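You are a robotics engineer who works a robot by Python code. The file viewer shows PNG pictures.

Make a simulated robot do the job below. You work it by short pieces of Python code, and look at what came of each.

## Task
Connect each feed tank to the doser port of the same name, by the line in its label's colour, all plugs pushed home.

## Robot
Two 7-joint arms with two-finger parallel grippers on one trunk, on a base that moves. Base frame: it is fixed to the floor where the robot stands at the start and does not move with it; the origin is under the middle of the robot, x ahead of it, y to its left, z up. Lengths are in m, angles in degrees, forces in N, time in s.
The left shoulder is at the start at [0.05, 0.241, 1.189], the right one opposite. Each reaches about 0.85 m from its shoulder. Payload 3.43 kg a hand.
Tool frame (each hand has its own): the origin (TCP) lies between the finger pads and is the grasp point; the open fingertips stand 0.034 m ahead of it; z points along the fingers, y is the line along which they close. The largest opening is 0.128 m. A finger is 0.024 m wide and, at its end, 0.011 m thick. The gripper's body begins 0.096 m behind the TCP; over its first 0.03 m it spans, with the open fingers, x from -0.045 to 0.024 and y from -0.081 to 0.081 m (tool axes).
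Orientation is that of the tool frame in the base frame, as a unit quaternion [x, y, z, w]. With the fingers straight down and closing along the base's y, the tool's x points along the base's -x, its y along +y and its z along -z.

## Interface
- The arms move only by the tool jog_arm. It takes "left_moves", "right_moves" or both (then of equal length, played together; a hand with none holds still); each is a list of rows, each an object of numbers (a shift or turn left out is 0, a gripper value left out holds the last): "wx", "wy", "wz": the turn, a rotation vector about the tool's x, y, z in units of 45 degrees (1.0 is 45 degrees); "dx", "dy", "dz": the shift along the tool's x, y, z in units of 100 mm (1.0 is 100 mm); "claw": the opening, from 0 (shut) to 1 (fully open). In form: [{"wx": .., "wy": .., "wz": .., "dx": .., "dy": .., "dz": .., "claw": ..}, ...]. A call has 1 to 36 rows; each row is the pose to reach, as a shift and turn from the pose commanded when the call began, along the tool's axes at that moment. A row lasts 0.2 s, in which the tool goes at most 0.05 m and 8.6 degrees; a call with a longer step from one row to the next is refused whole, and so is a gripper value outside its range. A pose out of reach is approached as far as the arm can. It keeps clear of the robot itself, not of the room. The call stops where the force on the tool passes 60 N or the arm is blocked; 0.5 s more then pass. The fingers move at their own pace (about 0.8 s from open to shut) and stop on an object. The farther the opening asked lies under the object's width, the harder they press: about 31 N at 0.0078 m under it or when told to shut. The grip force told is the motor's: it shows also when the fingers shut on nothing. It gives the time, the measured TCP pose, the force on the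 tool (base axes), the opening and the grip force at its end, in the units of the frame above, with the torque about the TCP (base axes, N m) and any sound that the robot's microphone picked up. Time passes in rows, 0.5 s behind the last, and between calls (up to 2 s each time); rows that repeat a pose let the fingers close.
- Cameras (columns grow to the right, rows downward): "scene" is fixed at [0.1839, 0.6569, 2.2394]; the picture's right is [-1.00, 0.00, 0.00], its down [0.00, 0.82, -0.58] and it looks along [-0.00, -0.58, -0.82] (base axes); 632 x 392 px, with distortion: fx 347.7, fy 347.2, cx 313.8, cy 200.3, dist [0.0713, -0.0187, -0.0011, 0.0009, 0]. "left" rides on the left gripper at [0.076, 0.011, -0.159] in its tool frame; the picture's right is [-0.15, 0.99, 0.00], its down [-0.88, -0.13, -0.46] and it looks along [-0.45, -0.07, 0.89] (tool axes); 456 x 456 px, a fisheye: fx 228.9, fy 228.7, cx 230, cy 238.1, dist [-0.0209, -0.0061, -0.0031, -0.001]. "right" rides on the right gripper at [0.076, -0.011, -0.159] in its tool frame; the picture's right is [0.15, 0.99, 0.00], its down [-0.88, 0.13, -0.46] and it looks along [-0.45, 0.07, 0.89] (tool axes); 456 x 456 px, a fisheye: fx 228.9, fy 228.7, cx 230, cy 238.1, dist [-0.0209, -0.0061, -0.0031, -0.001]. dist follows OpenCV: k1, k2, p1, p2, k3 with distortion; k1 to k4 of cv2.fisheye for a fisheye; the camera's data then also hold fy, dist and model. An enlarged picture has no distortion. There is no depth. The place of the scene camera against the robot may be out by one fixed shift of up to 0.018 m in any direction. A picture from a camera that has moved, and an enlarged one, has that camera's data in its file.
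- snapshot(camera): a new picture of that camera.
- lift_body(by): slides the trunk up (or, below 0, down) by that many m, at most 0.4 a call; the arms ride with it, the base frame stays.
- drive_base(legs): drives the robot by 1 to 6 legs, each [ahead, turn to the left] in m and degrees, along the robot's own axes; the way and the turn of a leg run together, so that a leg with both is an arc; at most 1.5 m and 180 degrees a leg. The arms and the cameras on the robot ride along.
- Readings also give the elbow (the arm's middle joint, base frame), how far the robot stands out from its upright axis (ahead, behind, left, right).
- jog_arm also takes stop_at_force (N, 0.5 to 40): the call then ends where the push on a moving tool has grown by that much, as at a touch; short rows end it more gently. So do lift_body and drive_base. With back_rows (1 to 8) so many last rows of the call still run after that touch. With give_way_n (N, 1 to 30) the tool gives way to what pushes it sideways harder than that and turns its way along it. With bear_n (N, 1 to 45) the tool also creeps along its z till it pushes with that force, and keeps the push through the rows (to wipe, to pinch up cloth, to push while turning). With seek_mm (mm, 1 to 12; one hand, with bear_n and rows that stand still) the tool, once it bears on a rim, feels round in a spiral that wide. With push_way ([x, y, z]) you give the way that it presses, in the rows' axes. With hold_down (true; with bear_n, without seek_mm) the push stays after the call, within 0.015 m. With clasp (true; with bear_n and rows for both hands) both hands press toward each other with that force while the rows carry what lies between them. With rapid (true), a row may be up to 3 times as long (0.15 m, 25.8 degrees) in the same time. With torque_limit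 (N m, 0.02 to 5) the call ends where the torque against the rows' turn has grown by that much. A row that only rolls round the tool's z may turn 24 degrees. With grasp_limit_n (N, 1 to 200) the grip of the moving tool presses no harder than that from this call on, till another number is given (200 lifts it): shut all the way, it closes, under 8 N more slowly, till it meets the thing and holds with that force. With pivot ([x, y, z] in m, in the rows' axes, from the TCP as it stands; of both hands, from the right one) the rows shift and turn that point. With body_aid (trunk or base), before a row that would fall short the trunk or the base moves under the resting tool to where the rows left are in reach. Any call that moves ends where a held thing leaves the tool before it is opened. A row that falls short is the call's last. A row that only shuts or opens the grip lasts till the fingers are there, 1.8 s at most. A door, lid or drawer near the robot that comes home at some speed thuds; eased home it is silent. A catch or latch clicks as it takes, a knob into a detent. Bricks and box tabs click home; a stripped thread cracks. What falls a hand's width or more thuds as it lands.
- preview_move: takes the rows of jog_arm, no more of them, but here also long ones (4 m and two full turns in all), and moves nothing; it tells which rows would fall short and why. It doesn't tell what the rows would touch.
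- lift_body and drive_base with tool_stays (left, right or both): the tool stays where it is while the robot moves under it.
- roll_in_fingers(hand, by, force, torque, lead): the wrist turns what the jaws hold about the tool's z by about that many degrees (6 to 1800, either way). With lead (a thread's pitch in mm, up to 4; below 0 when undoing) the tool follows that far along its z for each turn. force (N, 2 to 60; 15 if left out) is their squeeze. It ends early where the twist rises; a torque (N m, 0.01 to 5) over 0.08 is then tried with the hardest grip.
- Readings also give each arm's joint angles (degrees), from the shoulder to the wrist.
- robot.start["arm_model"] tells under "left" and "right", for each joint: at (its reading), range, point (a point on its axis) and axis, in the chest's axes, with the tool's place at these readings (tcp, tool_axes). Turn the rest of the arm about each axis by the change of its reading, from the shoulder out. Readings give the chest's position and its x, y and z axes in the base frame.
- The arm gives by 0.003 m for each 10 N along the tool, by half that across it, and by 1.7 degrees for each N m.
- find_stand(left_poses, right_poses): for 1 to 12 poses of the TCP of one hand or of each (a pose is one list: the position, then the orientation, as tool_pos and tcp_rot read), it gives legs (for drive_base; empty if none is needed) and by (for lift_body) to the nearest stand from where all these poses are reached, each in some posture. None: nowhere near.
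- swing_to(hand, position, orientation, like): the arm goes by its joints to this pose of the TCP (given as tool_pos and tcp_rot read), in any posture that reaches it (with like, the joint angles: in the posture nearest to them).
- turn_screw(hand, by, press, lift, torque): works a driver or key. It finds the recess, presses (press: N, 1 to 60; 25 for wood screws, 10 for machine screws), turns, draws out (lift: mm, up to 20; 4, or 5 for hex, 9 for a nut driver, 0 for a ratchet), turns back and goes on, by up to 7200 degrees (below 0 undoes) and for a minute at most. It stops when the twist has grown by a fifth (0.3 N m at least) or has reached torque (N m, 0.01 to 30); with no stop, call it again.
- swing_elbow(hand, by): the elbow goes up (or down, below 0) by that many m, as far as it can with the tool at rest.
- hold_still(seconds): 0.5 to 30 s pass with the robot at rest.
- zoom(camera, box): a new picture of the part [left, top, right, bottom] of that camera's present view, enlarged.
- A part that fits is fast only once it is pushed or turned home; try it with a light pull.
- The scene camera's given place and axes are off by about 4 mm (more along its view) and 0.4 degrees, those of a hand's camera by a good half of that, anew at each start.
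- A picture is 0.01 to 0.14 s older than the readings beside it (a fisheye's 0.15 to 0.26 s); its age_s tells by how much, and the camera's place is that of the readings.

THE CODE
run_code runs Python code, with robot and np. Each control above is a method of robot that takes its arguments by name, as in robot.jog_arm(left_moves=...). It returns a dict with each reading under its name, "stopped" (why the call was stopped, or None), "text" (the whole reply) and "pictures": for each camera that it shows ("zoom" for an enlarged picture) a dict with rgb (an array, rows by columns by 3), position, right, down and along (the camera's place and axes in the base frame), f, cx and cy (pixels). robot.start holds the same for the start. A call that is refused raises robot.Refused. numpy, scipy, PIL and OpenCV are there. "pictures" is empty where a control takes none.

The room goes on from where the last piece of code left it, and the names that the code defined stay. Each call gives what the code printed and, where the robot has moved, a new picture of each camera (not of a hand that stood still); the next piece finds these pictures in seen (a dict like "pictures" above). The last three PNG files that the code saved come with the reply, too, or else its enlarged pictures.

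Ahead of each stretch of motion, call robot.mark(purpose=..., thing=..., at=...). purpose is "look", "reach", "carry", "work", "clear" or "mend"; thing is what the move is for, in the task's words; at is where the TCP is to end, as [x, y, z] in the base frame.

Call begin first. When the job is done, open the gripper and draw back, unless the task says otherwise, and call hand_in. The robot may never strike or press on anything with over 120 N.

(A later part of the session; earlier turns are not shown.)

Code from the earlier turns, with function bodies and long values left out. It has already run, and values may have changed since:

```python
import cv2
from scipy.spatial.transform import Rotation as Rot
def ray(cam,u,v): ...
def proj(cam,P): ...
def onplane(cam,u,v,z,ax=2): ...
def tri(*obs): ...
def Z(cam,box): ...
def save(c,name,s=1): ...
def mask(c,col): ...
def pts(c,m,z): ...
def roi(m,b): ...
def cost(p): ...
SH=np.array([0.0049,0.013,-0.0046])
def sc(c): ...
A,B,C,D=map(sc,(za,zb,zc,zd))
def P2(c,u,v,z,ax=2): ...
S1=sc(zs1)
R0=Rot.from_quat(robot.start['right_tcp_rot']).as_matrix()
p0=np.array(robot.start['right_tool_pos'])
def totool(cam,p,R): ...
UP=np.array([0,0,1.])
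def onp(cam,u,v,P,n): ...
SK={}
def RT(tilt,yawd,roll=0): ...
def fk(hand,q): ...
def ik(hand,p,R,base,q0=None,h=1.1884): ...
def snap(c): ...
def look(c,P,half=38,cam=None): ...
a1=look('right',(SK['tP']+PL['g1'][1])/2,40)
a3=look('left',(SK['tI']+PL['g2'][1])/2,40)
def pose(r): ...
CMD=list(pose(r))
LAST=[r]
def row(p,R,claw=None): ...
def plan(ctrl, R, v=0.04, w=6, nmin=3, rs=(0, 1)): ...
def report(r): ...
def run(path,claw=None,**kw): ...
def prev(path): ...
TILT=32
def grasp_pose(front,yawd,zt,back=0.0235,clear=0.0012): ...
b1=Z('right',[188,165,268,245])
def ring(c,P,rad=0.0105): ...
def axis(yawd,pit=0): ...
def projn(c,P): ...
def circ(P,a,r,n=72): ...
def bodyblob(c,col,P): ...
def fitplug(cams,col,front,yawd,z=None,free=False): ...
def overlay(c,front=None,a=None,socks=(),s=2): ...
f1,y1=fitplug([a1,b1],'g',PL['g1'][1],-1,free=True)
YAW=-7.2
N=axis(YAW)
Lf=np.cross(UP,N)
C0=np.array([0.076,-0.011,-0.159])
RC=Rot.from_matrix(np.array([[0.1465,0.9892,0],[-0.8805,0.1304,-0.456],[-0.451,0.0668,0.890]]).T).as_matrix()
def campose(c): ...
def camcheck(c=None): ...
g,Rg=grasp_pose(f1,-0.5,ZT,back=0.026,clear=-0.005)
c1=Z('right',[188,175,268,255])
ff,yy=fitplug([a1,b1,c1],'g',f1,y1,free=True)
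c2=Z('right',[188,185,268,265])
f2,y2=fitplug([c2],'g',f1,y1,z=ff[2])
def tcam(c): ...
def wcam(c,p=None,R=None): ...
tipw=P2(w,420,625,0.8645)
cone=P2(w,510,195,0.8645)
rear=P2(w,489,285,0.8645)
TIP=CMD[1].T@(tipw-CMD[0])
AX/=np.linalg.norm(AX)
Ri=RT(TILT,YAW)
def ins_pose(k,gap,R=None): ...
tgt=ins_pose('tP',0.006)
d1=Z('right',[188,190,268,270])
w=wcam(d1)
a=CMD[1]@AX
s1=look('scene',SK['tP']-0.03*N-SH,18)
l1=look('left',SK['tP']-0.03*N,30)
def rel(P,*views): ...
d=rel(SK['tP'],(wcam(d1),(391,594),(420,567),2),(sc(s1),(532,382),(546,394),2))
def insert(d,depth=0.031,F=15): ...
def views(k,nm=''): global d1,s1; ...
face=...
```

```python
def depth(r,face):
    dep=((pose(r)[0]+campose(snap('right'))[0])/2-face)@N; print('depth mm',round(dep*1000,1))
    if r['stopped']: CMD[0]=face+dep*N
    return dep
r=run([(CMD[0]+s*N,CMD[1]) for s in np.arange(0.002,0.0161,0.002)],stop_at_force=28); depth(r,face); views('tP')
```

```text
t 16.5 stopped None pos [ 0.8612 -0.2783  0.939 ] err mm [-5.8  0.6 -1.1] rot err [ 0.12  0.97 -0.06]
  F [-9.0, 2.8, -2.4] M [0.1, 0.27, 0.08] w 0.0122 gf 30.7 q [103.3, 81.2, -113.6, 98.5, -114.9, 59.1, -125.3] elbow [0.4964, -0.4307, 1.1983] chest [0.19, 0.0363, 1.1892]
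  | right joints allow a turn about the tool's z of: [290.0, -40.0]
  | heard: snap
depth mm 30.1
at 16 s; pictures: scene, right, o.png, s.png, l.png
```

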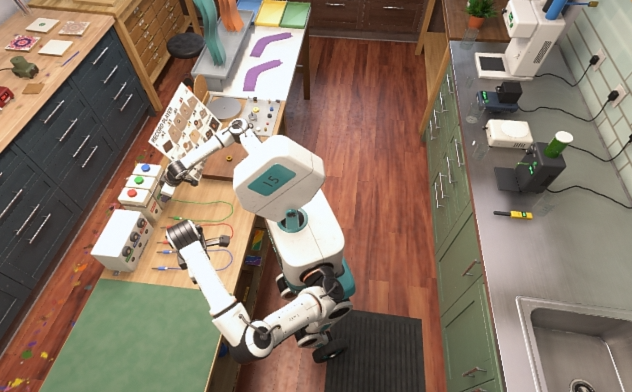

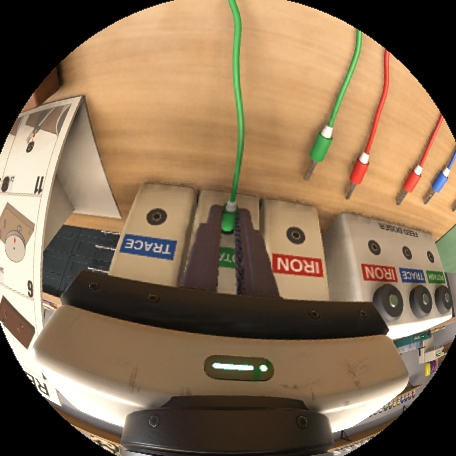

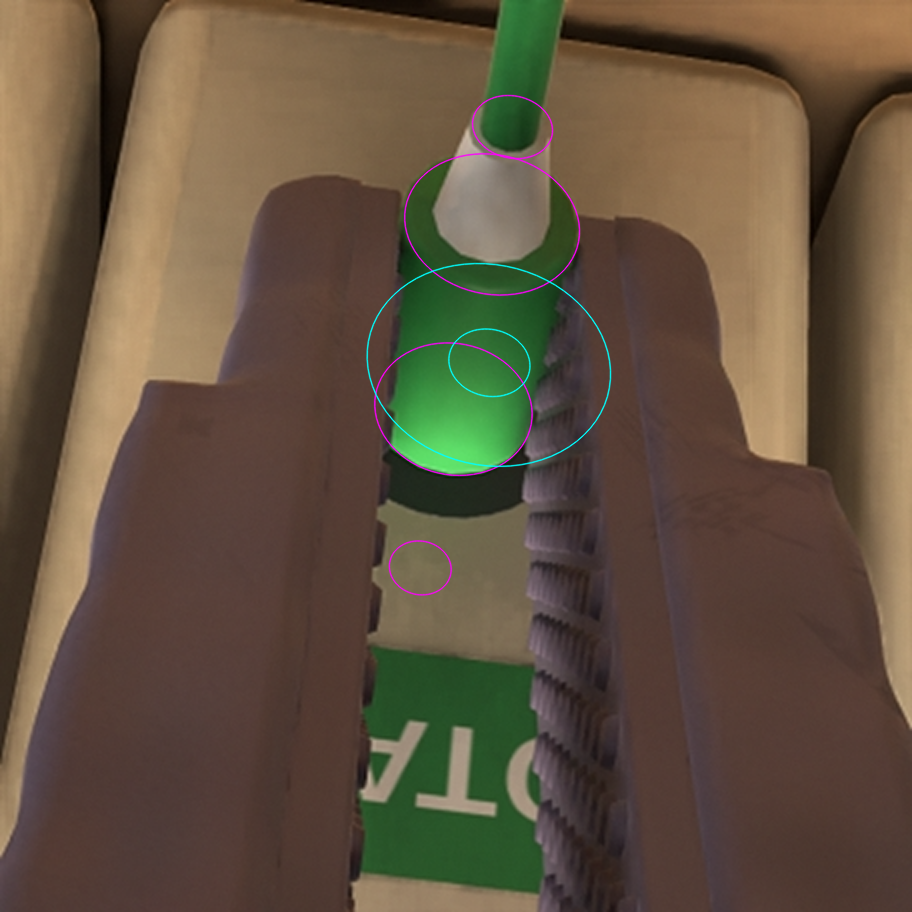

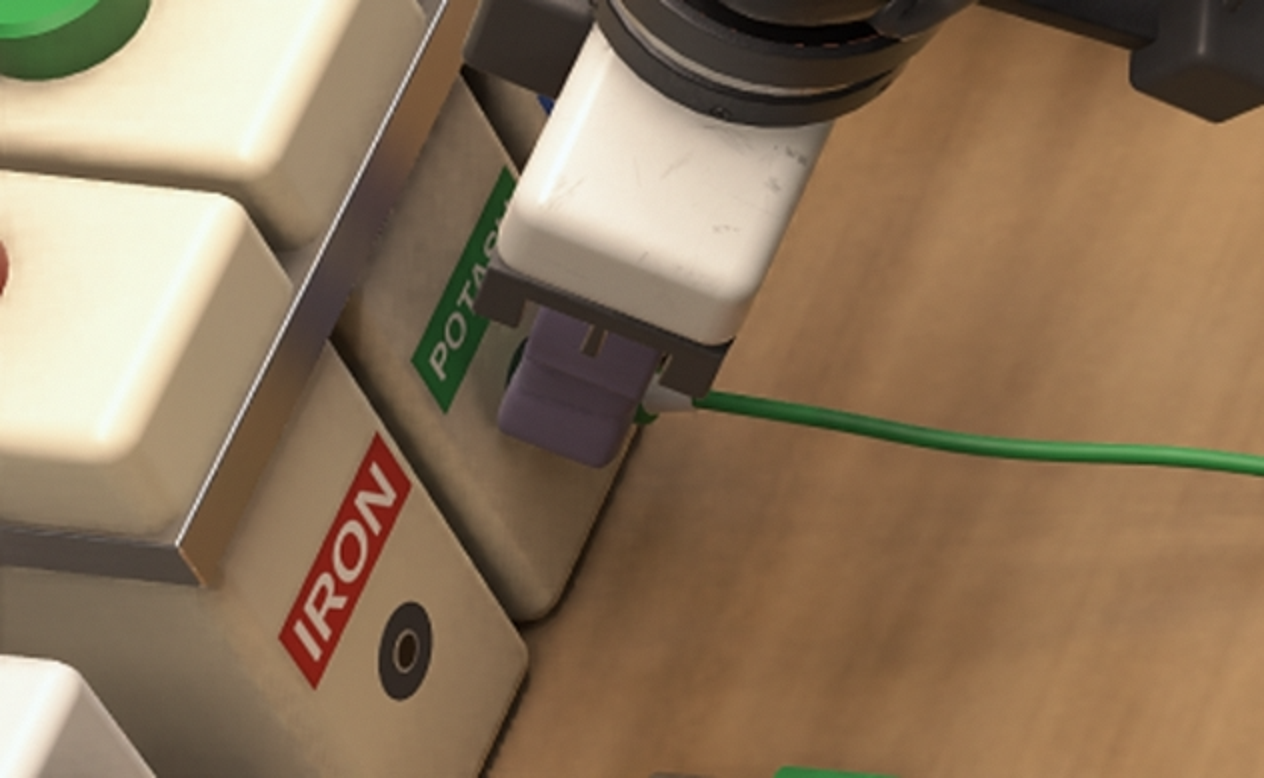

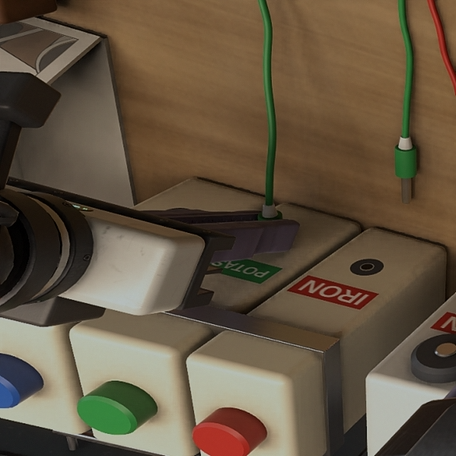

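```python
def ringedge(c):
    g=cv2.cvtColor(np.asarray(c['rgb']).astype(np.uint8),cv2.COLOR_RGB2GRAY).astype(float)[:,224:232].mean(1)
    gr=np.gradient(g); i=215+np.argmin(gr[215:255]); j=i+5+np.argmax(gr[i+5:i+60]); print('body edge',i,'ring edge',j,'band',j-i)
ringedge(d1)
r=run([(CMD[0]-s*N,CMD[1]) for s in (0.003,0.006,0.0075)]); depth(r,face)
d1=Z('right',[188,190,268,270]); ringedge(d1)
```

```text
body edge 237 ring edge 258 band 21
t 17.1 stopped None pos [ 0.8609 -0.2783  0.9388] err mm [ 1.3 -0.3 -1.3] rot err [ 0.07  0.25 -0.06]
  F [3.5, 1.9, -5.7] M [0.08, 0.07, 0.09] w 0.0122 gf 30.6 q [103.2, 81.9, -113.5, 99.6, -116.1, 58.9, -124.4] elbow [0.4918, -0.4318, 1.1933] chest [0.1911, 0.0349, 1.1891]
  | right joints allow a turn about the tool's z of: [290.0, -50.0]
depth mm 29.8
body edge 237 ring edge 255 band 18
at 17 s; pictures: scene, 076_zoom.png
```

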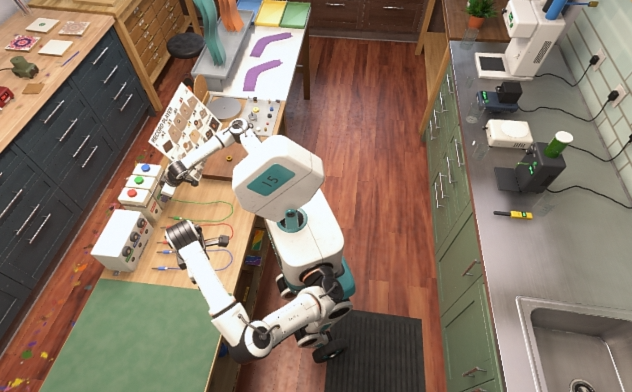

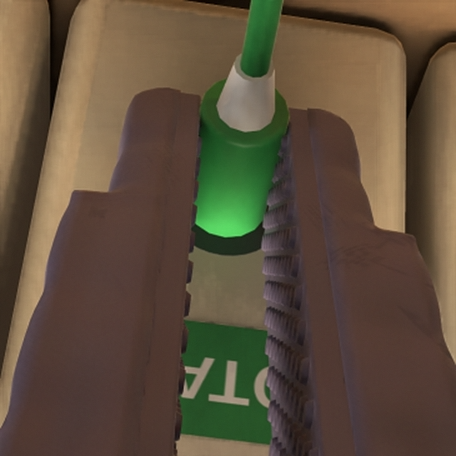

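```python
def sync(k=0.6):
    p1,R1=pose(LAST[0]); p2,R2=camcheck()
    CMD[0]=CMD[0]+k*((p1+p2)/2-CMD[0])
    e=(Rot.from_matrix(R1@CMD[1].T).as_rotvec()+Rot.from_matrix(R2@CMD[1].T).as_rotvec())/2
    CMD[1]=Rot.from_rotvec(k*e).as_matrix()@CMD[1]
def release(thing):
    p=CMD[0]-0.02*N+0.028*UP
    robot.mark(purpose='clear',thing=thing,at=p.tolist())
    return run([(CMD[0],CMD[1])]+plan([p],CMD[1],v=0.03,nmin=2),claw=0.28)
ZG=0.8945
def gpose(front,yawd):
    p=front-0.0338*axis(yawd); p[2]=ZG; return p,RT(TILT,yawd)
release('green line plug in POTASH tank')
e1=look('right',SK['tP']-0.015*N,38); save(e1,'e.png')
fb=np.array([0.8416,-0.0274,0.8648]); yb=0.6
g,Rg=gpose(fb,yb); pre=g+[-0.006,0,0.03]
robot.mark(purpose='reach',thing='blue line plug',at=g.tolist())
r=run(plan([CMD[0]+[-0.04,0.05,0.015],pre+[-0.02,-0.01,0.05],pre],Rg)); sync()
b1=look('right',fb-0.01*N,38); fb,yb=fitplug([wcam(b1)],'b',fb,yb,z=0.8645); save(overlay(wcam(b1),fb,axis(yb)),'o.png')
save(look('scene',SK['tP']-0.03*N-SH,18),'s.png')
```

```text
t 19.4 stopped None pos [ 0.8382 -0.2765  0.9683] err mm [-1.5 -1.   0.2] rot err [ 0.09  0.1  -0.18]
  F [0.7, -0.3, -0.1] M [0.0, -0.02, -0.04] w 0.0363 gf 0.1 q [105.8, 85.8, -110.4, 105.6, -115.8, 65.0, -124.9] elbow [0.4759, -0.4415, 1.1917] chest [0.1905, 0.0355, 1.1892]
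  | right joints allow a turn about the tool's z of: [290.0, -40.0]
t 22.0 stopped None pos [ 0.7998 -0.0273  0.9258] err mm [-2.   0.5  1.3] rot err [-0.25  0.31 -0.55]
  F [-0.1, -0.5, -0.4] M [-0.01, 0.02, 0.0] w 0.0363 gf 0.1 q [96.7, 51.0, -109.9, 109.4, -123.8, 71.6, -91.2] elbow [0.6042, -0.305, 1.2057] chest [0.1906, 0.0355, 1.1887]
  | right joints allow a turn about the tool's z of: [300.0, -90.0]
cam-tcp [ 0.8013 -0.0272  0.9258] vs cmd mm [-0.5  0.5  1.3] [-0.31  0.27 -0.53]
fit [ 0.8377 -0.0272  0.8645] yaw 1.75 [0.0069 0.0263] rms 3.65
at 22 s; pictures: scene, right, e.png, o.png, s.png
```

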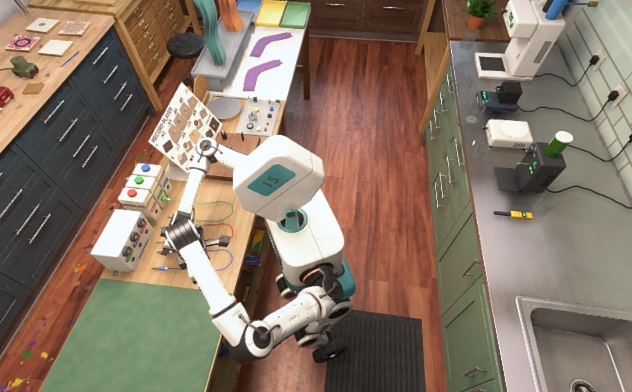

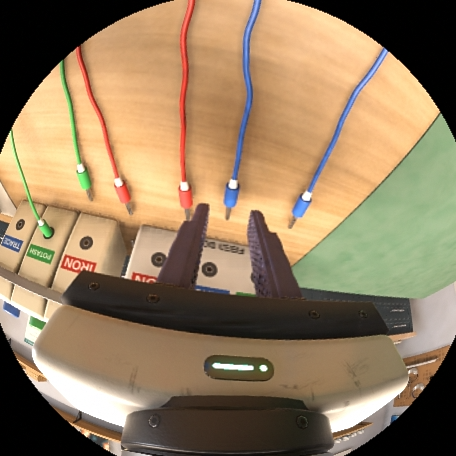

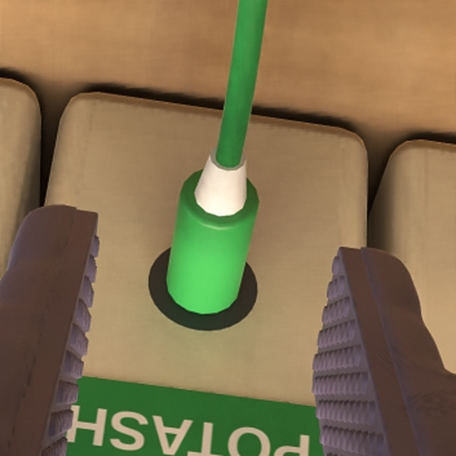

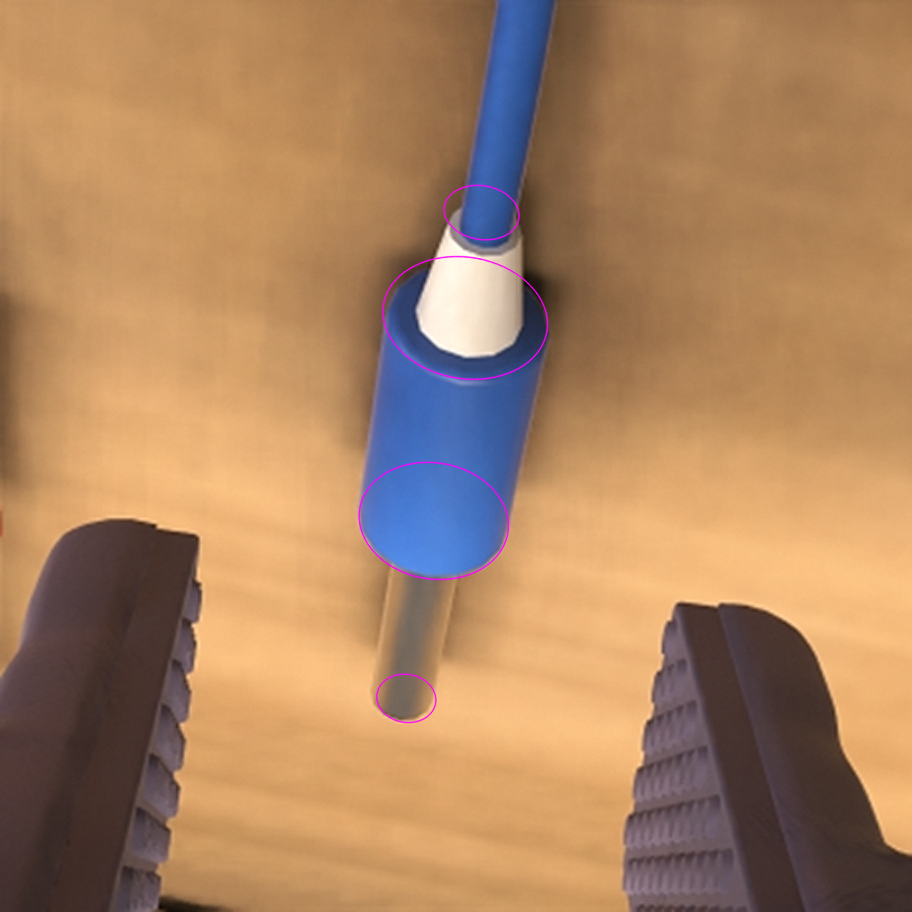

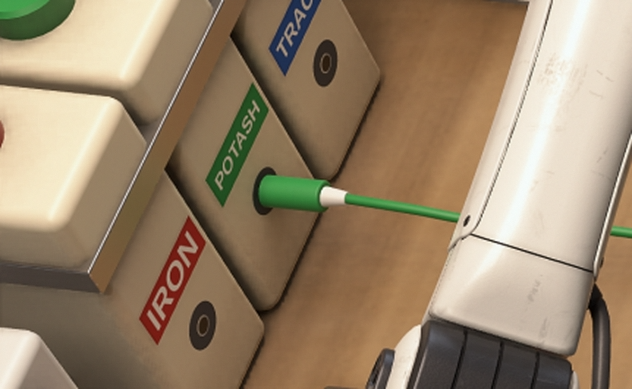

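```python
def plug_from(c,tip,cone,z=0.8645):
    w=wcam(c); a=P2(w,*tip,z); b=P2(w,*cone,z); L=np.linalg.norm(a-b); yawd=np.degrees(np.arctan2(*(a-b)[[1,0]]))
    zz=w['position'][2]+(z-w['position'][2])*0.0645/L
    print('tip',a,'len',round(L,4),'yaw',round(yawd,1),'z by size',round(zz,4)); return (a+b)/2+0.0042*axis(yawd),yawd,zz
fb,yb,zz=plug_from(b1,(404,696),(486,228))
zu=0.8645+np.clip(0.5*(zz-0.8645),-0.002,0.001); fb,yb,_=plug_from(b1,(404,696),(486,228),zu)
def descend(f,y):
    g,Rg=gpose(f,y); g[2]+=f[2]-0.8645-0.0005
    r=run(plan([g+[0,0,0.015],g],Rg,v=0.01),stop_at_force=3)
    if r['stopped']: CMD[0]=np.r_[g[:2],CMD[0][2]]
    sync(0.4); return r
r=descend(fb,yb)
c1=Z('right',[188,190,268,270]); w=wcam(c1); a=CMD[1]@AX
save(overlay(w,CMD[0]+CMD[1]@TIP-0.028*a,a),'o.png')
```

```text
tip [ 0.8655 -0.0265  0.8645] len 0.0641 yaw 1.0 z by size 0.8636
tip [ 0.8661 -0.0265  0.864 ] len 0.0643 yaw 1.0 z by size 0.8636
t 24.2 stopped stopped in row 5 (right hand): the force on the tool changed by as much as was asked; the commanded pose now lies on the row's line, as far along as the tool got pos [ 0.8048 -0.0275  0.8947] err mm [0. 0. 0.] rot err [ 0.19 -0.16 -0.02]
  F [0.2, -0.5, 0.6] M [0.0, 0.0, -0.01] w 0.0363 gf 0.1 q [93.6, 50.4, -112.4, 107.8, -128.3, 67.1, -89.3] elbow [0.6067, -0.3064, 1.1955] chest [0.1909, 0.0363, 1.1913]
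  | right joints allow a turn about the tool's z of: [300.0, -90.0]
  | stopped in row 5 (right hand): the force on the tool changed by as much as was asked; the commanded pose now lies on the row's line, as far along as the tool got
cam-tcp [ 0.8041 -0.0286  0.896 ] vs cmd mm [-0.2 -1.   1.3] [ 0.28 -0.33  0.01]
at 24 s; pictures: scene, right, o.png
```

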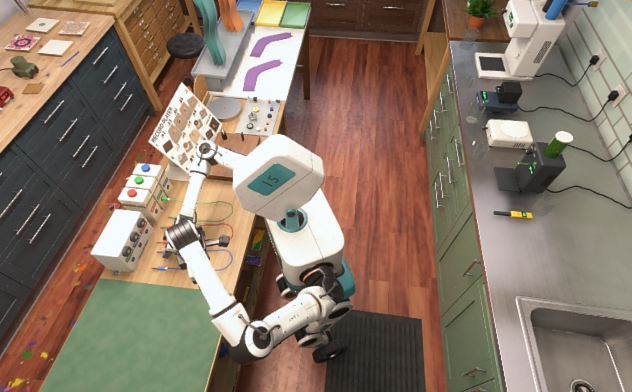

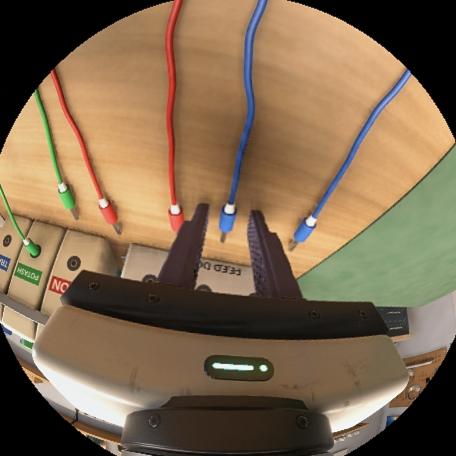

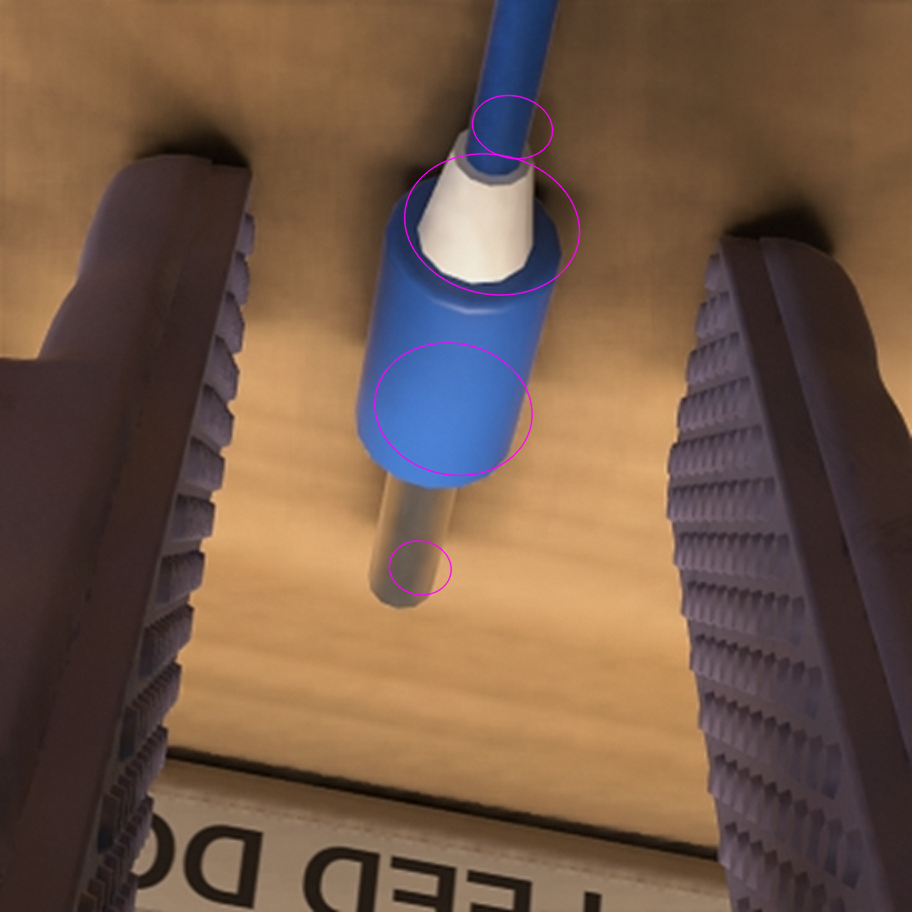

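```python
TIP0=TIP.copy(); CONE0=np.array([0.018,-0.0001,0.0241])
def close(tip,cone):
    w=wcam(c1); z=CMD[0][2]-0.030
    dl=(P2(w,*tip,z)+P2(w,*cone,z))/2-(CMD[0]+CMD[1]@(TIP0+CONE0)/2); dl[2]=0; print('shift',dl)
    r=run([(CMD[0]+dl,CMD[1])]*2,claw=[0.2,0]); return r
r=close((401,582),(493,157))
c2=Z('right',[188,190,268,270]); w=wcam(c2); a=CMD[1]@AX
save(overlay(w,CMD[0]+CMD[1]@TIP-0.028*a,a,s=1),'o.png')
m1=Z('scene',[130,110,260,200]); m2=Z('left',[0,180,120,330]); save(m1,'m1.png',2); save(m2,'m2.png',2)
```

```text
shift [ 0.003  -0.0012  0.    ]
t 24.9 stopped None pos [ 0.808  -0.0282  0.895 ] err mm [0.6 0.8 0. ] rot err [ 0.06 -0.06  0.09]
  F [0.2, 1.1, -0.5] M [0.04, -0.02, -0.04] w 0.0124 gf 30.4 q [93.6, 50.5, -112.4, 107.2, -128.1, 66.7, -89.9] elbow [0.6067, -0.3064, 1.1955] chest [0.191, 0.0363, 1.1914]
  | right joints allow a turn about the tool's z of: [300.0, -90.0]
at 25 s; pictures: scene, right, o.png, m1.png, m2.png
```

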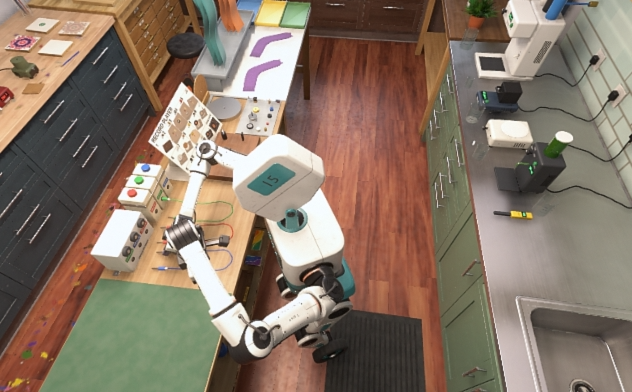

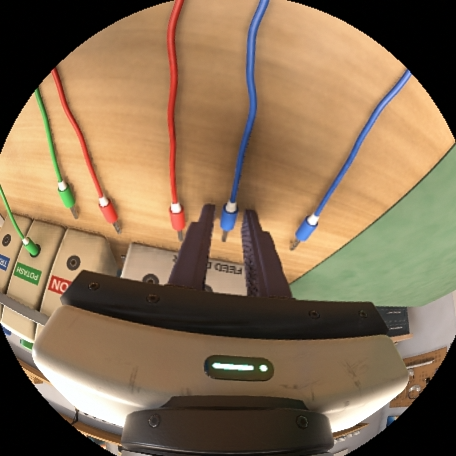

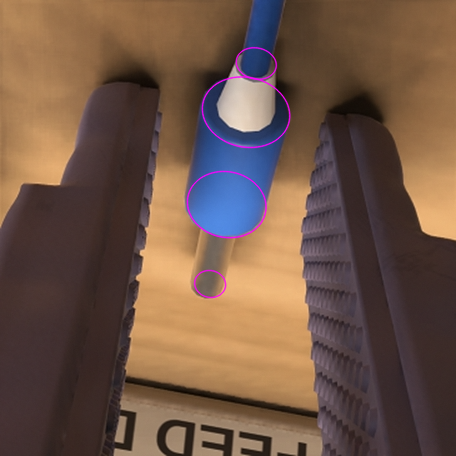

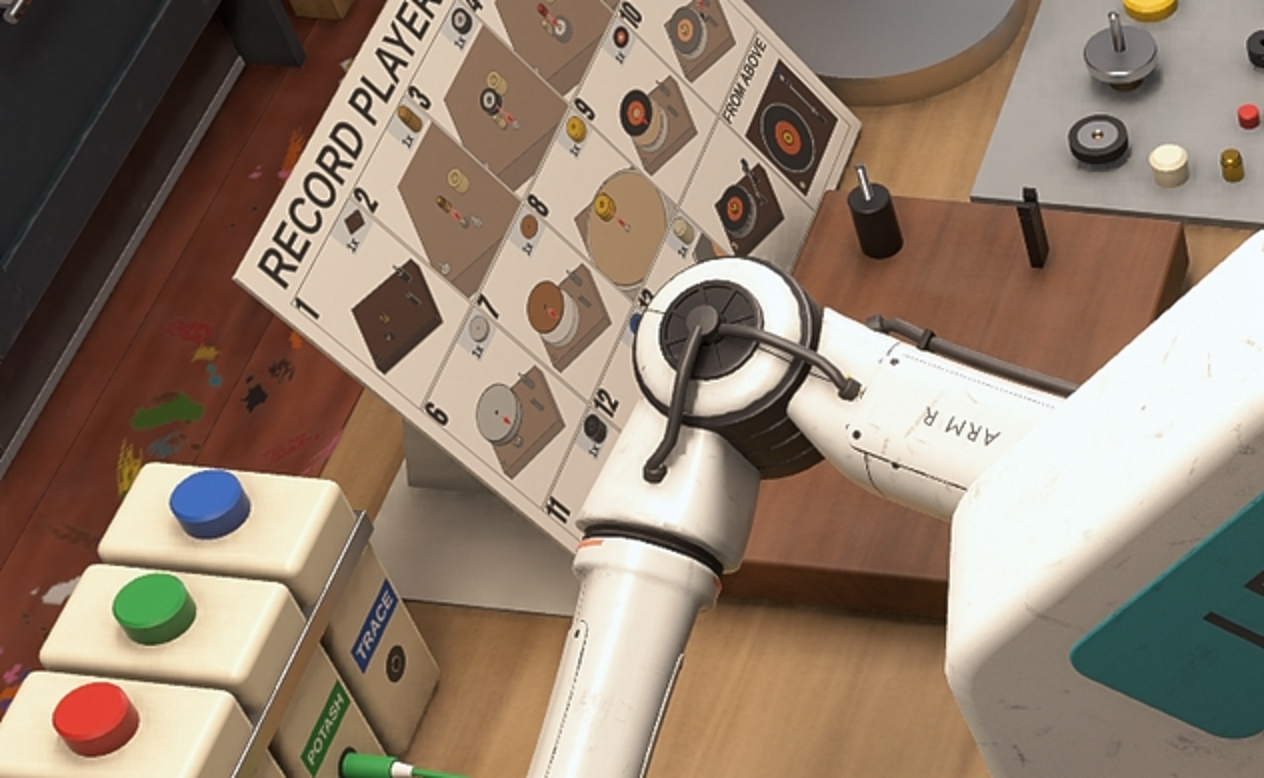

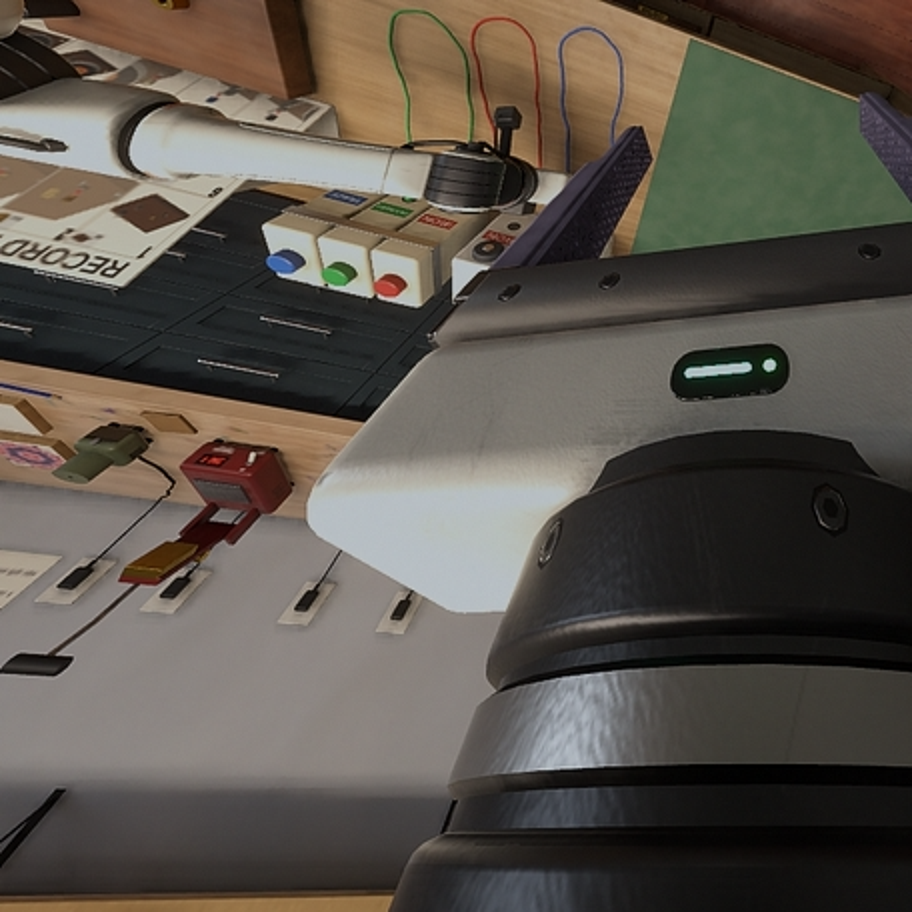

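```python
c2=Z('right',[188,190,268,270]); w=wcam(c2); a=CMD[1]@AX; print(c2['age_s'])
save(overlay(w,CMD[0]+CMD[1]@TIP-0.028*a,a,s=1),'o.png')
print('top corner',tri((sc(m1),233/2,278/2),(m2,121/2,287/2)))
print('bottom corner',tri((D,1135/2,172/2),(a1,118,28),(a3,38,62)),P2(D,1135,172,0.858),P2(D,722,131,0.858))
print('deck corner',tri((S1,392,94),(m2,315/2,92/2)))
```

```text
0.247
top corner (array([ 0.9139, -0.4351,  1.1205]), [0.0011, 0.0011])
bottom corner (array([ 0.7722, -0.4252,  0.8465]), [0.0051, 0.0029, 0.0023]) [ 0.7625 -0.4175  0.858 ] [ 0.9129 -0.4362  0.858 ]
deck corner (array([ 0.7491, -0.447 ,  0.8498]), [0.0022, 0.0022])
at 25 s; pictures: o.png
```

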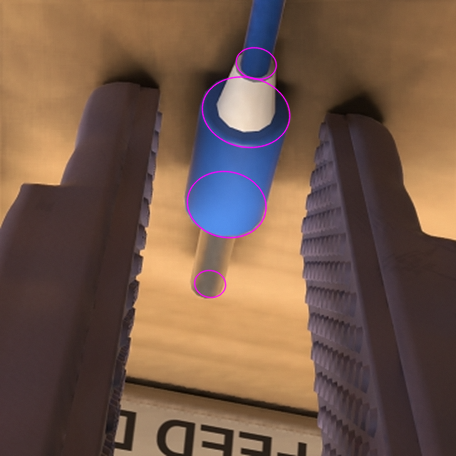

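```python
cl=totool(robot.start['pictures']['right'],p0,R0)
print('body corners',onplane(cl,33,350,0.024,0),onplane(cl,409,375,0.024,0))
for k in ('tT','tP','tI'): SK[k]=SK[k]-0.001*N-0.0008*Lf
Rt=RT(TILT,YAW,-16); tgt=ins_pose('tT',0.007,Rt); print(tgt)
path=plan([CMD[0]+[-0.02,0,0.12],[0.74,-0.2,1.0],tgt+[-0.06,0,0.09],tgt-0.045*N,tgt],Rt,v=0.036,rs=(0.1,0.7))
print(np.array([p+R@TIP for p,R in path])); pv=robot.preview_move(right_moves=[row(p,R) for p,R in path])['text']; print(pv)
if 'every row' in pv:
    robot.mark(purpose='carry',thing='blue line plug to TRACE tank',at=ins_pose('tT',-0.029,Rt).tolist())
    r=run(path+path[-1:]); sync(); views('tT')
```

```text
body corners [ 0.024  -0.0591 -0.1409] [ 0.024   0.0558 -0.1401]
[ 0.8181 -0.3335  0.9375]
[[ 0.8692 -0.0279  0.8689]
 [ 0.867  -0.0291  0.8801]
 [ 0.8629 -0.0338  0.8969]
 [ 0.8568 -0.0466  0.916 ]
 [ 0.8494 -0.0686  0.9337]
 [ 0.8419 -0.0978  0.9477]
 [ 0.8351 -0.1317  0.9578]
 [ 0.8296 -0.1686  0.9642]
 [ 0.8258 -0.2066  0.9673]
 [ 0.824  -0.2443  0.9669]
 [ 0.825  -0.2796  0.9624]
 [ 0.8296 -0.309   0.9529]
 [ 0.8383 -0.3311  0.9387]
 [ 0.8507 -0.3433  0.9232]
 [ 0.8642 -0.3477  0.9125]
 [ 0.875  -0.3492  0.9088]
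 [ 0.879  -0.3497  0.9085]]
every row is in reach
t 28.7 stopped None pos [ 0.8198 -0.3319  0.9368] err mm [ 1.7  1.6 -0.7] rot err [ 0.1   0.12 -0.05]
  F [-0.4, -0.2, -0.5] M [0.02, 0.02, -0.02] w 0.0124 gf 30.5 q [99.9, 86.9, -111.6, 107.3, -128.6, 71.0, -125.7] elbow [0.4702, -0.444, 1.1895] chest [0.191, 0.0364, 1.1914]
  | right joints allow a turn about the tool's z of: [290.0, -40.0]
cam-tcp [ 0.819  -0.3326  0.936 ] vs cmd mm [ 0.9  0.9 -1.5] [ 0.18  0.28 -0.08]
at 29 s; pictures: scene, right, o.png, s.png, l.png
```

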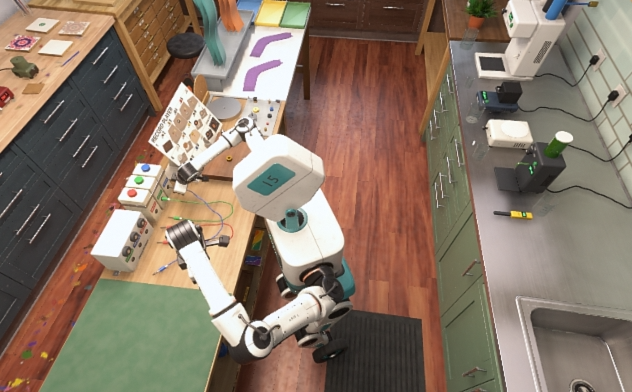

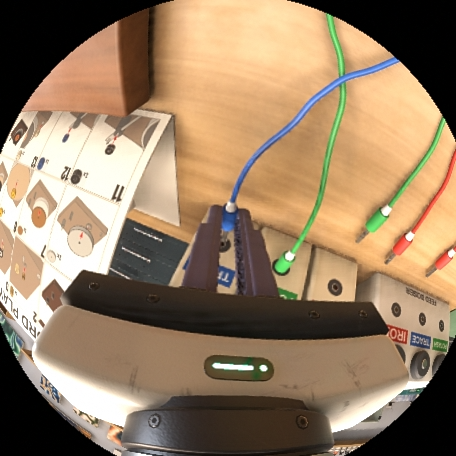

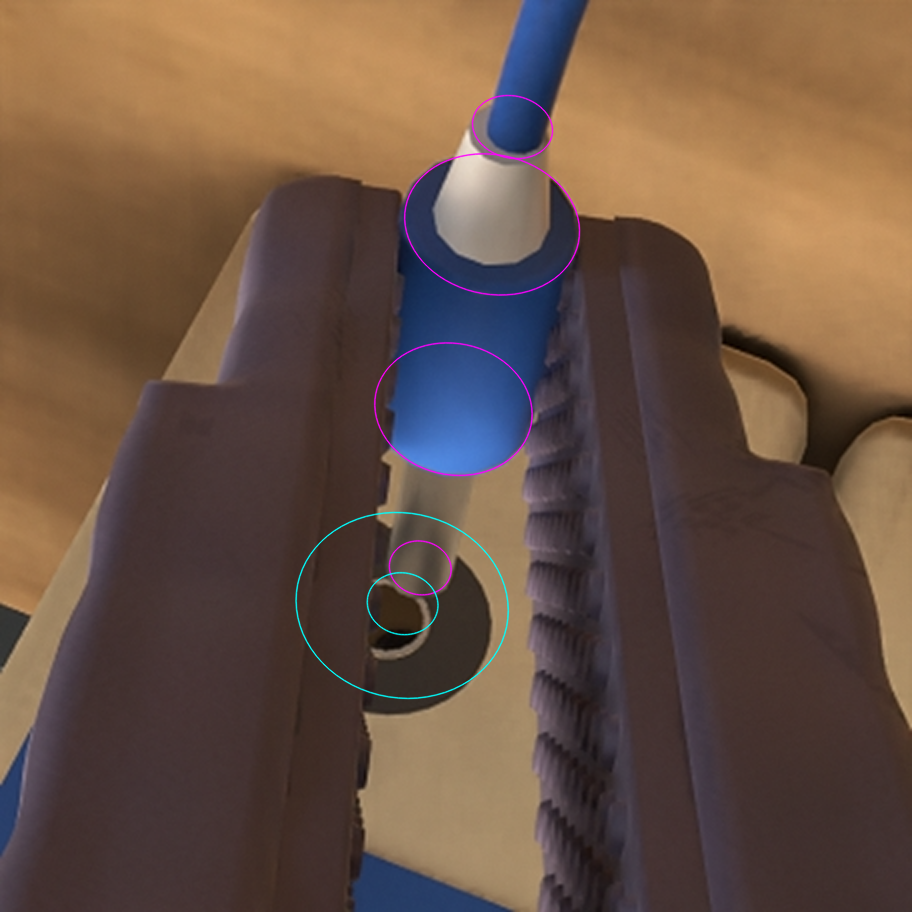

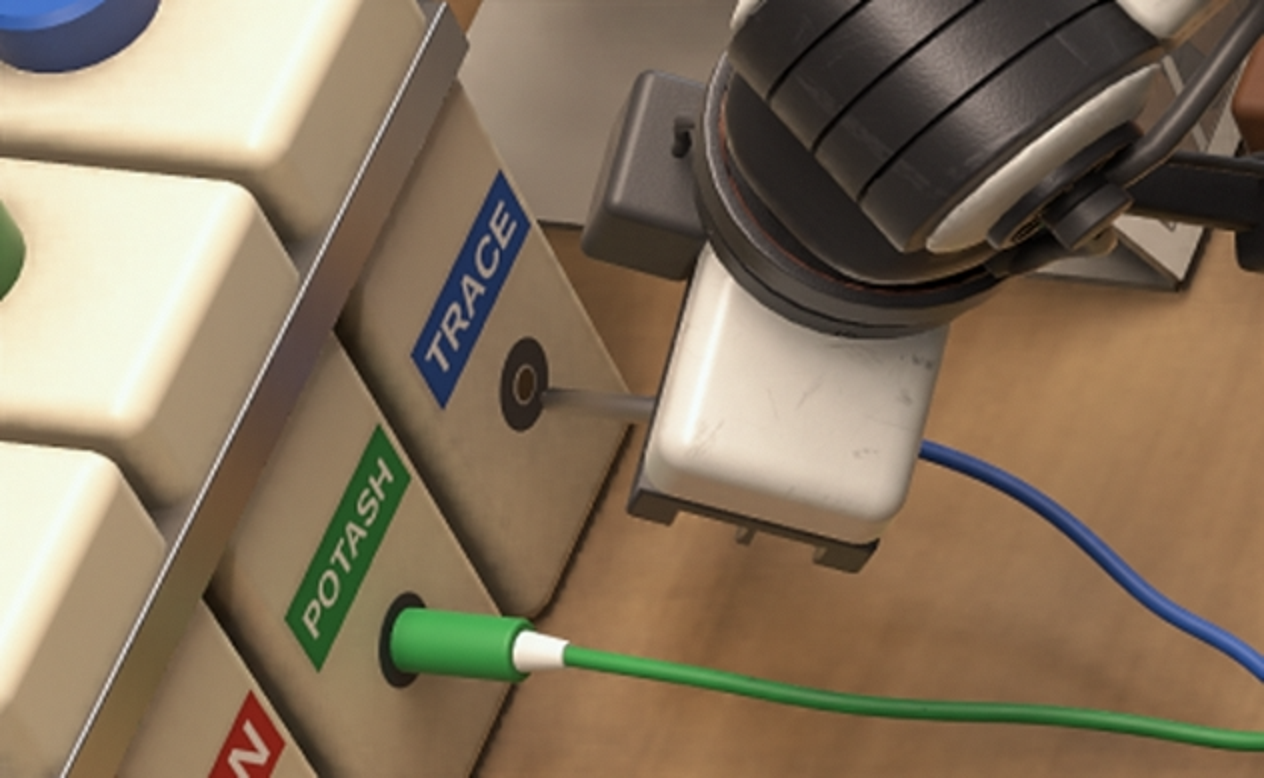

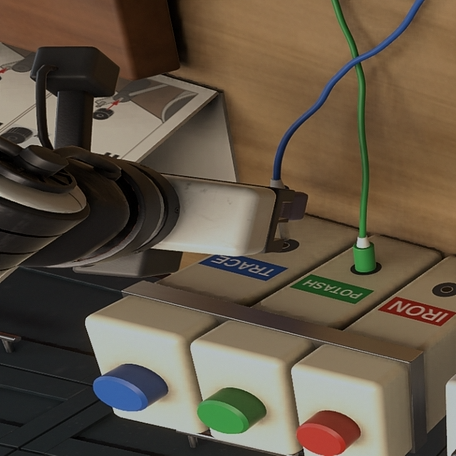

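```python
d=rel(SK['tT'],(wcam(d1),(386,619),(420,568),2),(sc(s1),(525,384),(542,399),2)); d[2]-=0.0005
def insert(d,dep=0.036,F=25):
    p=CMD[0]+d[1]*Lf+d[2]*UP; R=CMD[1]; face=p+d[0]*N
    ss=[d[0]*0.2,d[0]*0.5]+list(d[0]+np.array([-0.0005,0.002,0.006,0.011,0.016,0.020,0.024,0.027,0.030,0.033,dep]))
    r=run([(p+s*N,R) for s in ss],stop_at_force=F); dd=depth(r,face); return r,face,dd
def pull(face,dd):
    s0=(CMD[0]-face)@N; s1_=dd-0.002
    r=run([(face+s*N,CMD[1]) for s in ((s0+s1_)/2,s1_,s1_)]); depth(r,face); return r
if np.abs(d[1:]).max()<0.005:
    robot.mark(purpose='work',thing='blue line plug into TRACE tank',at=ins_pose('tT',-0.029,Rt).tolist())
    r,face,dd=insert(d)
    if 'snap' in r['text']: r=pull(face,dd)
    views('tT'); ringedge(d1)
```

```text
socket - tip (N,L,U) mm [ 2.76 -1.16  5.05] res px [ 0.9 -0.4 -0.5 -2.2]
t 31.8 stopped None pos [ 0.8503 -0.3399  0.9384] err mm [-6.9 -1.1 -3. ] rot err [ 0.34  1.53 -0.16]
  F [-11.8, 1.5, -4.8] M [0.04, 0.46, -0.08] w 0.0124 gf 31.2 q [103.5, 81.7, -115.6, 98.0, -123.8, 68.3, -129.7] elbow [0.4957, -0.4312, 1.1988] chest [0.1901, 0.0356, 1.1921]
  | right joints allow a turn about the tool's z of: [300.0, -40.0]
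depth mm 29.5
body edge 236 ring edge 267 band 31
at 32 s; pictures: scene, right, o.png, s.png, l.png
```

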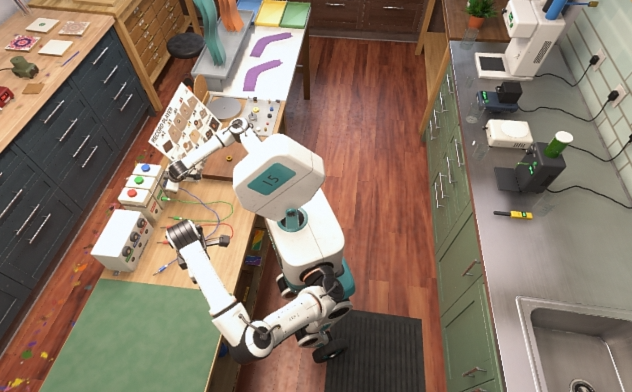

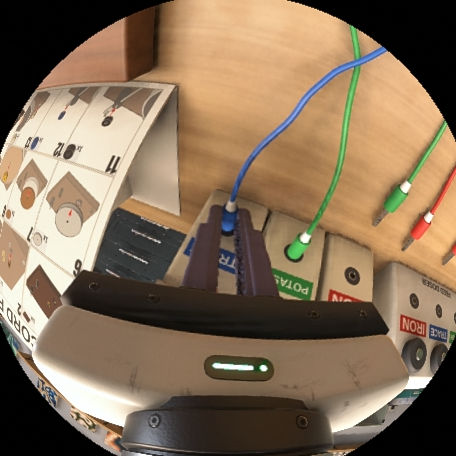

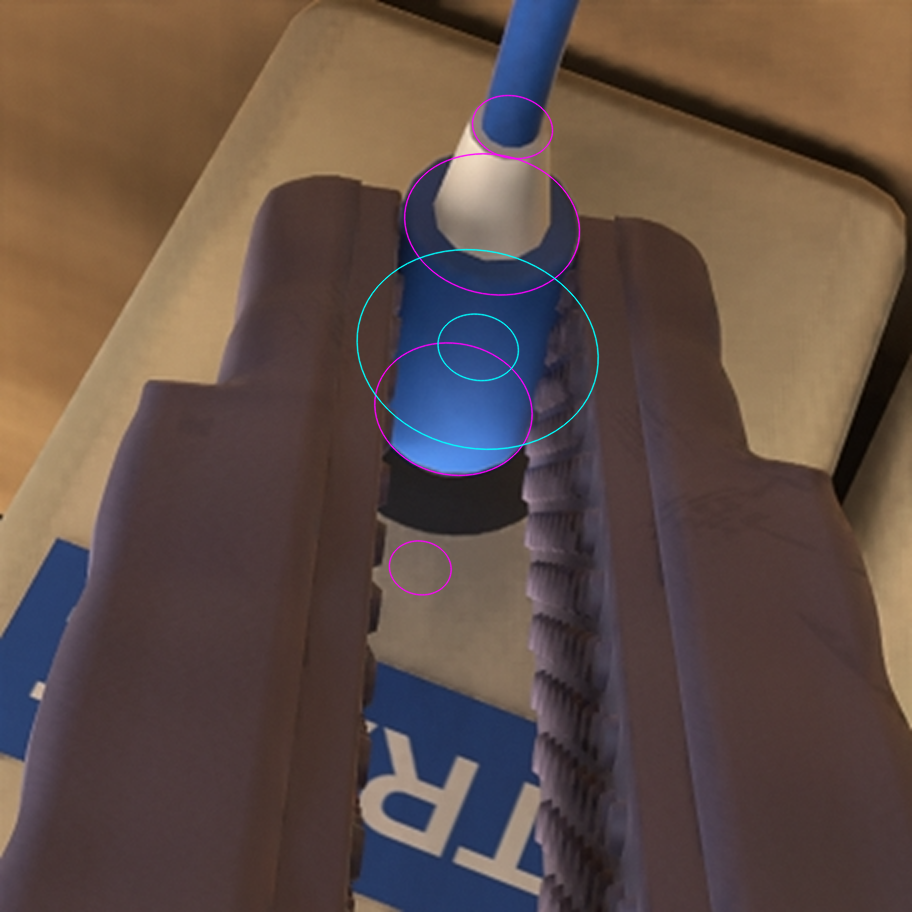

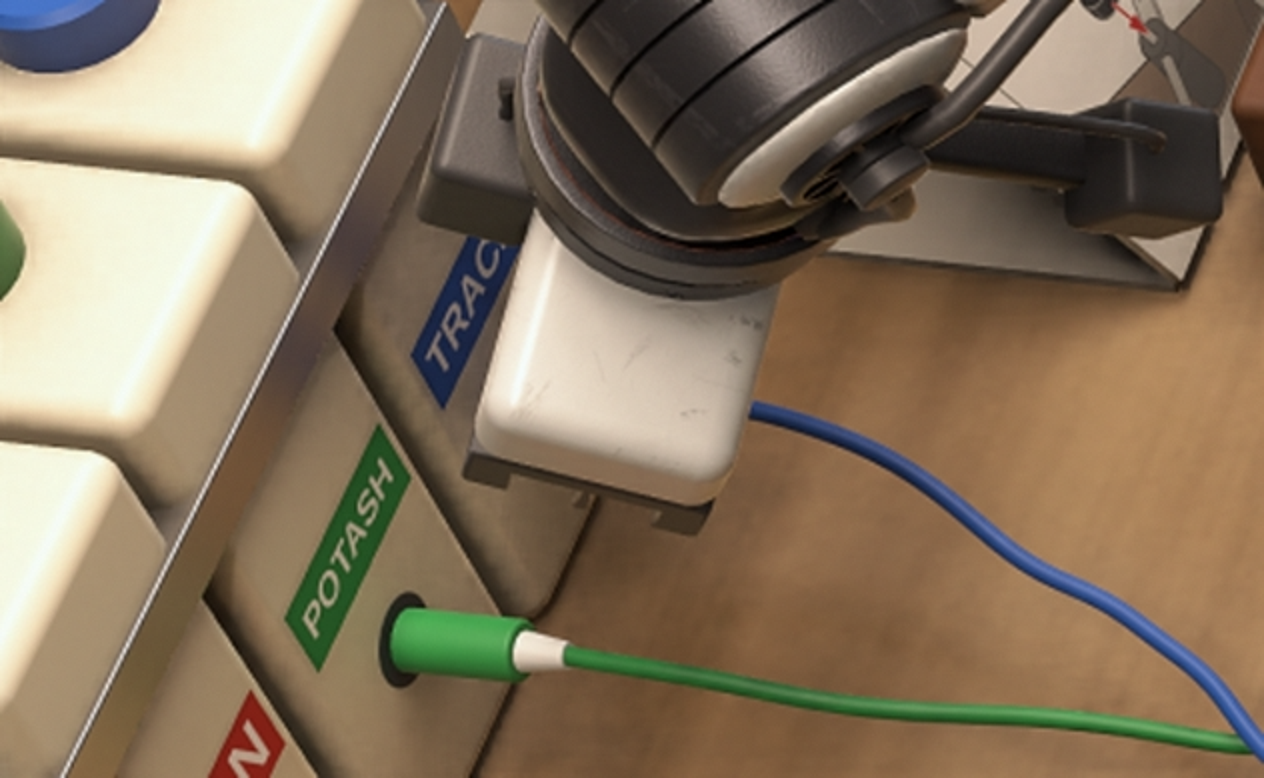

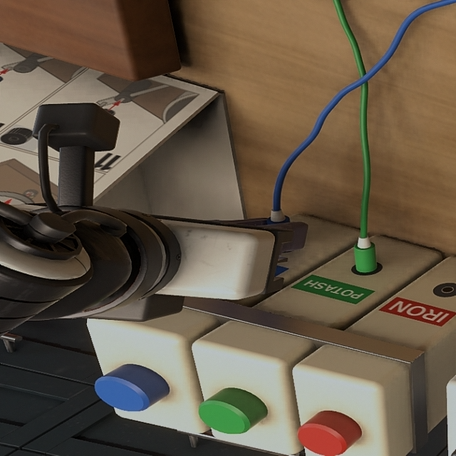

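```python
face=face-0.002*UP+0.003*N
r=run([(face+s*N,CMD[1]) for s in (0.0345,0.0365,0.038)],stop_at_force=20); dd=depth(r,face)
if 'snap' in r['text']: r=pull(face,dd)
d1=Z('right',[188,190,268,270]); ringedge(d1)
s2=Z('scene',[140,200,240,290])
```

```text
t 32.6 stopped None pos [ 0.853  -0.3399  0.9376] err mm [-9.1 -0.5 -1.8] rot err [ 0.27  1.47 -0.42]
  F [-18.5, 3.1, -0.2] M [0.1, 0.38, -0.12] w 0.0124 gf 30.9 q [103.2, 81.1, -115.6, 96.9, -123.5, 67.8, -129.9] elbow [0.4953, -0.4296, 1.2016] chest [0.1893, 0.0348, 1.1924]
  | right joints allow a turn about the tool's z of: [300.0, -40.0]
  | heard: snap
depth mm 29.8
t 33.3 stopped None pos [ 0.8526 -0.3399  0.9373] err mm [ 0.6 -1.8 -2.1] rot err [0.23 0.59 0.07]
  F [-0.3, 0.0, -6.2] M [0.08, 0.18, 0.0] w 0.0124 gf 31.4 q [103.1, 82.2, -115.4, 98.6, -125.0, 67.7, -129.1] elbow [0.4926, -0.4334, 1.1954] chest [0.1907, 0.0349, 1.1917]
  | right joints allow a turn about the tool's z of: [300.0, -40.0]
depth mm 29.0
body edge 236 ring edge 255 band 19
at 33 s; pictures: scene, 119_zoom.png, 120_zoom.png
```

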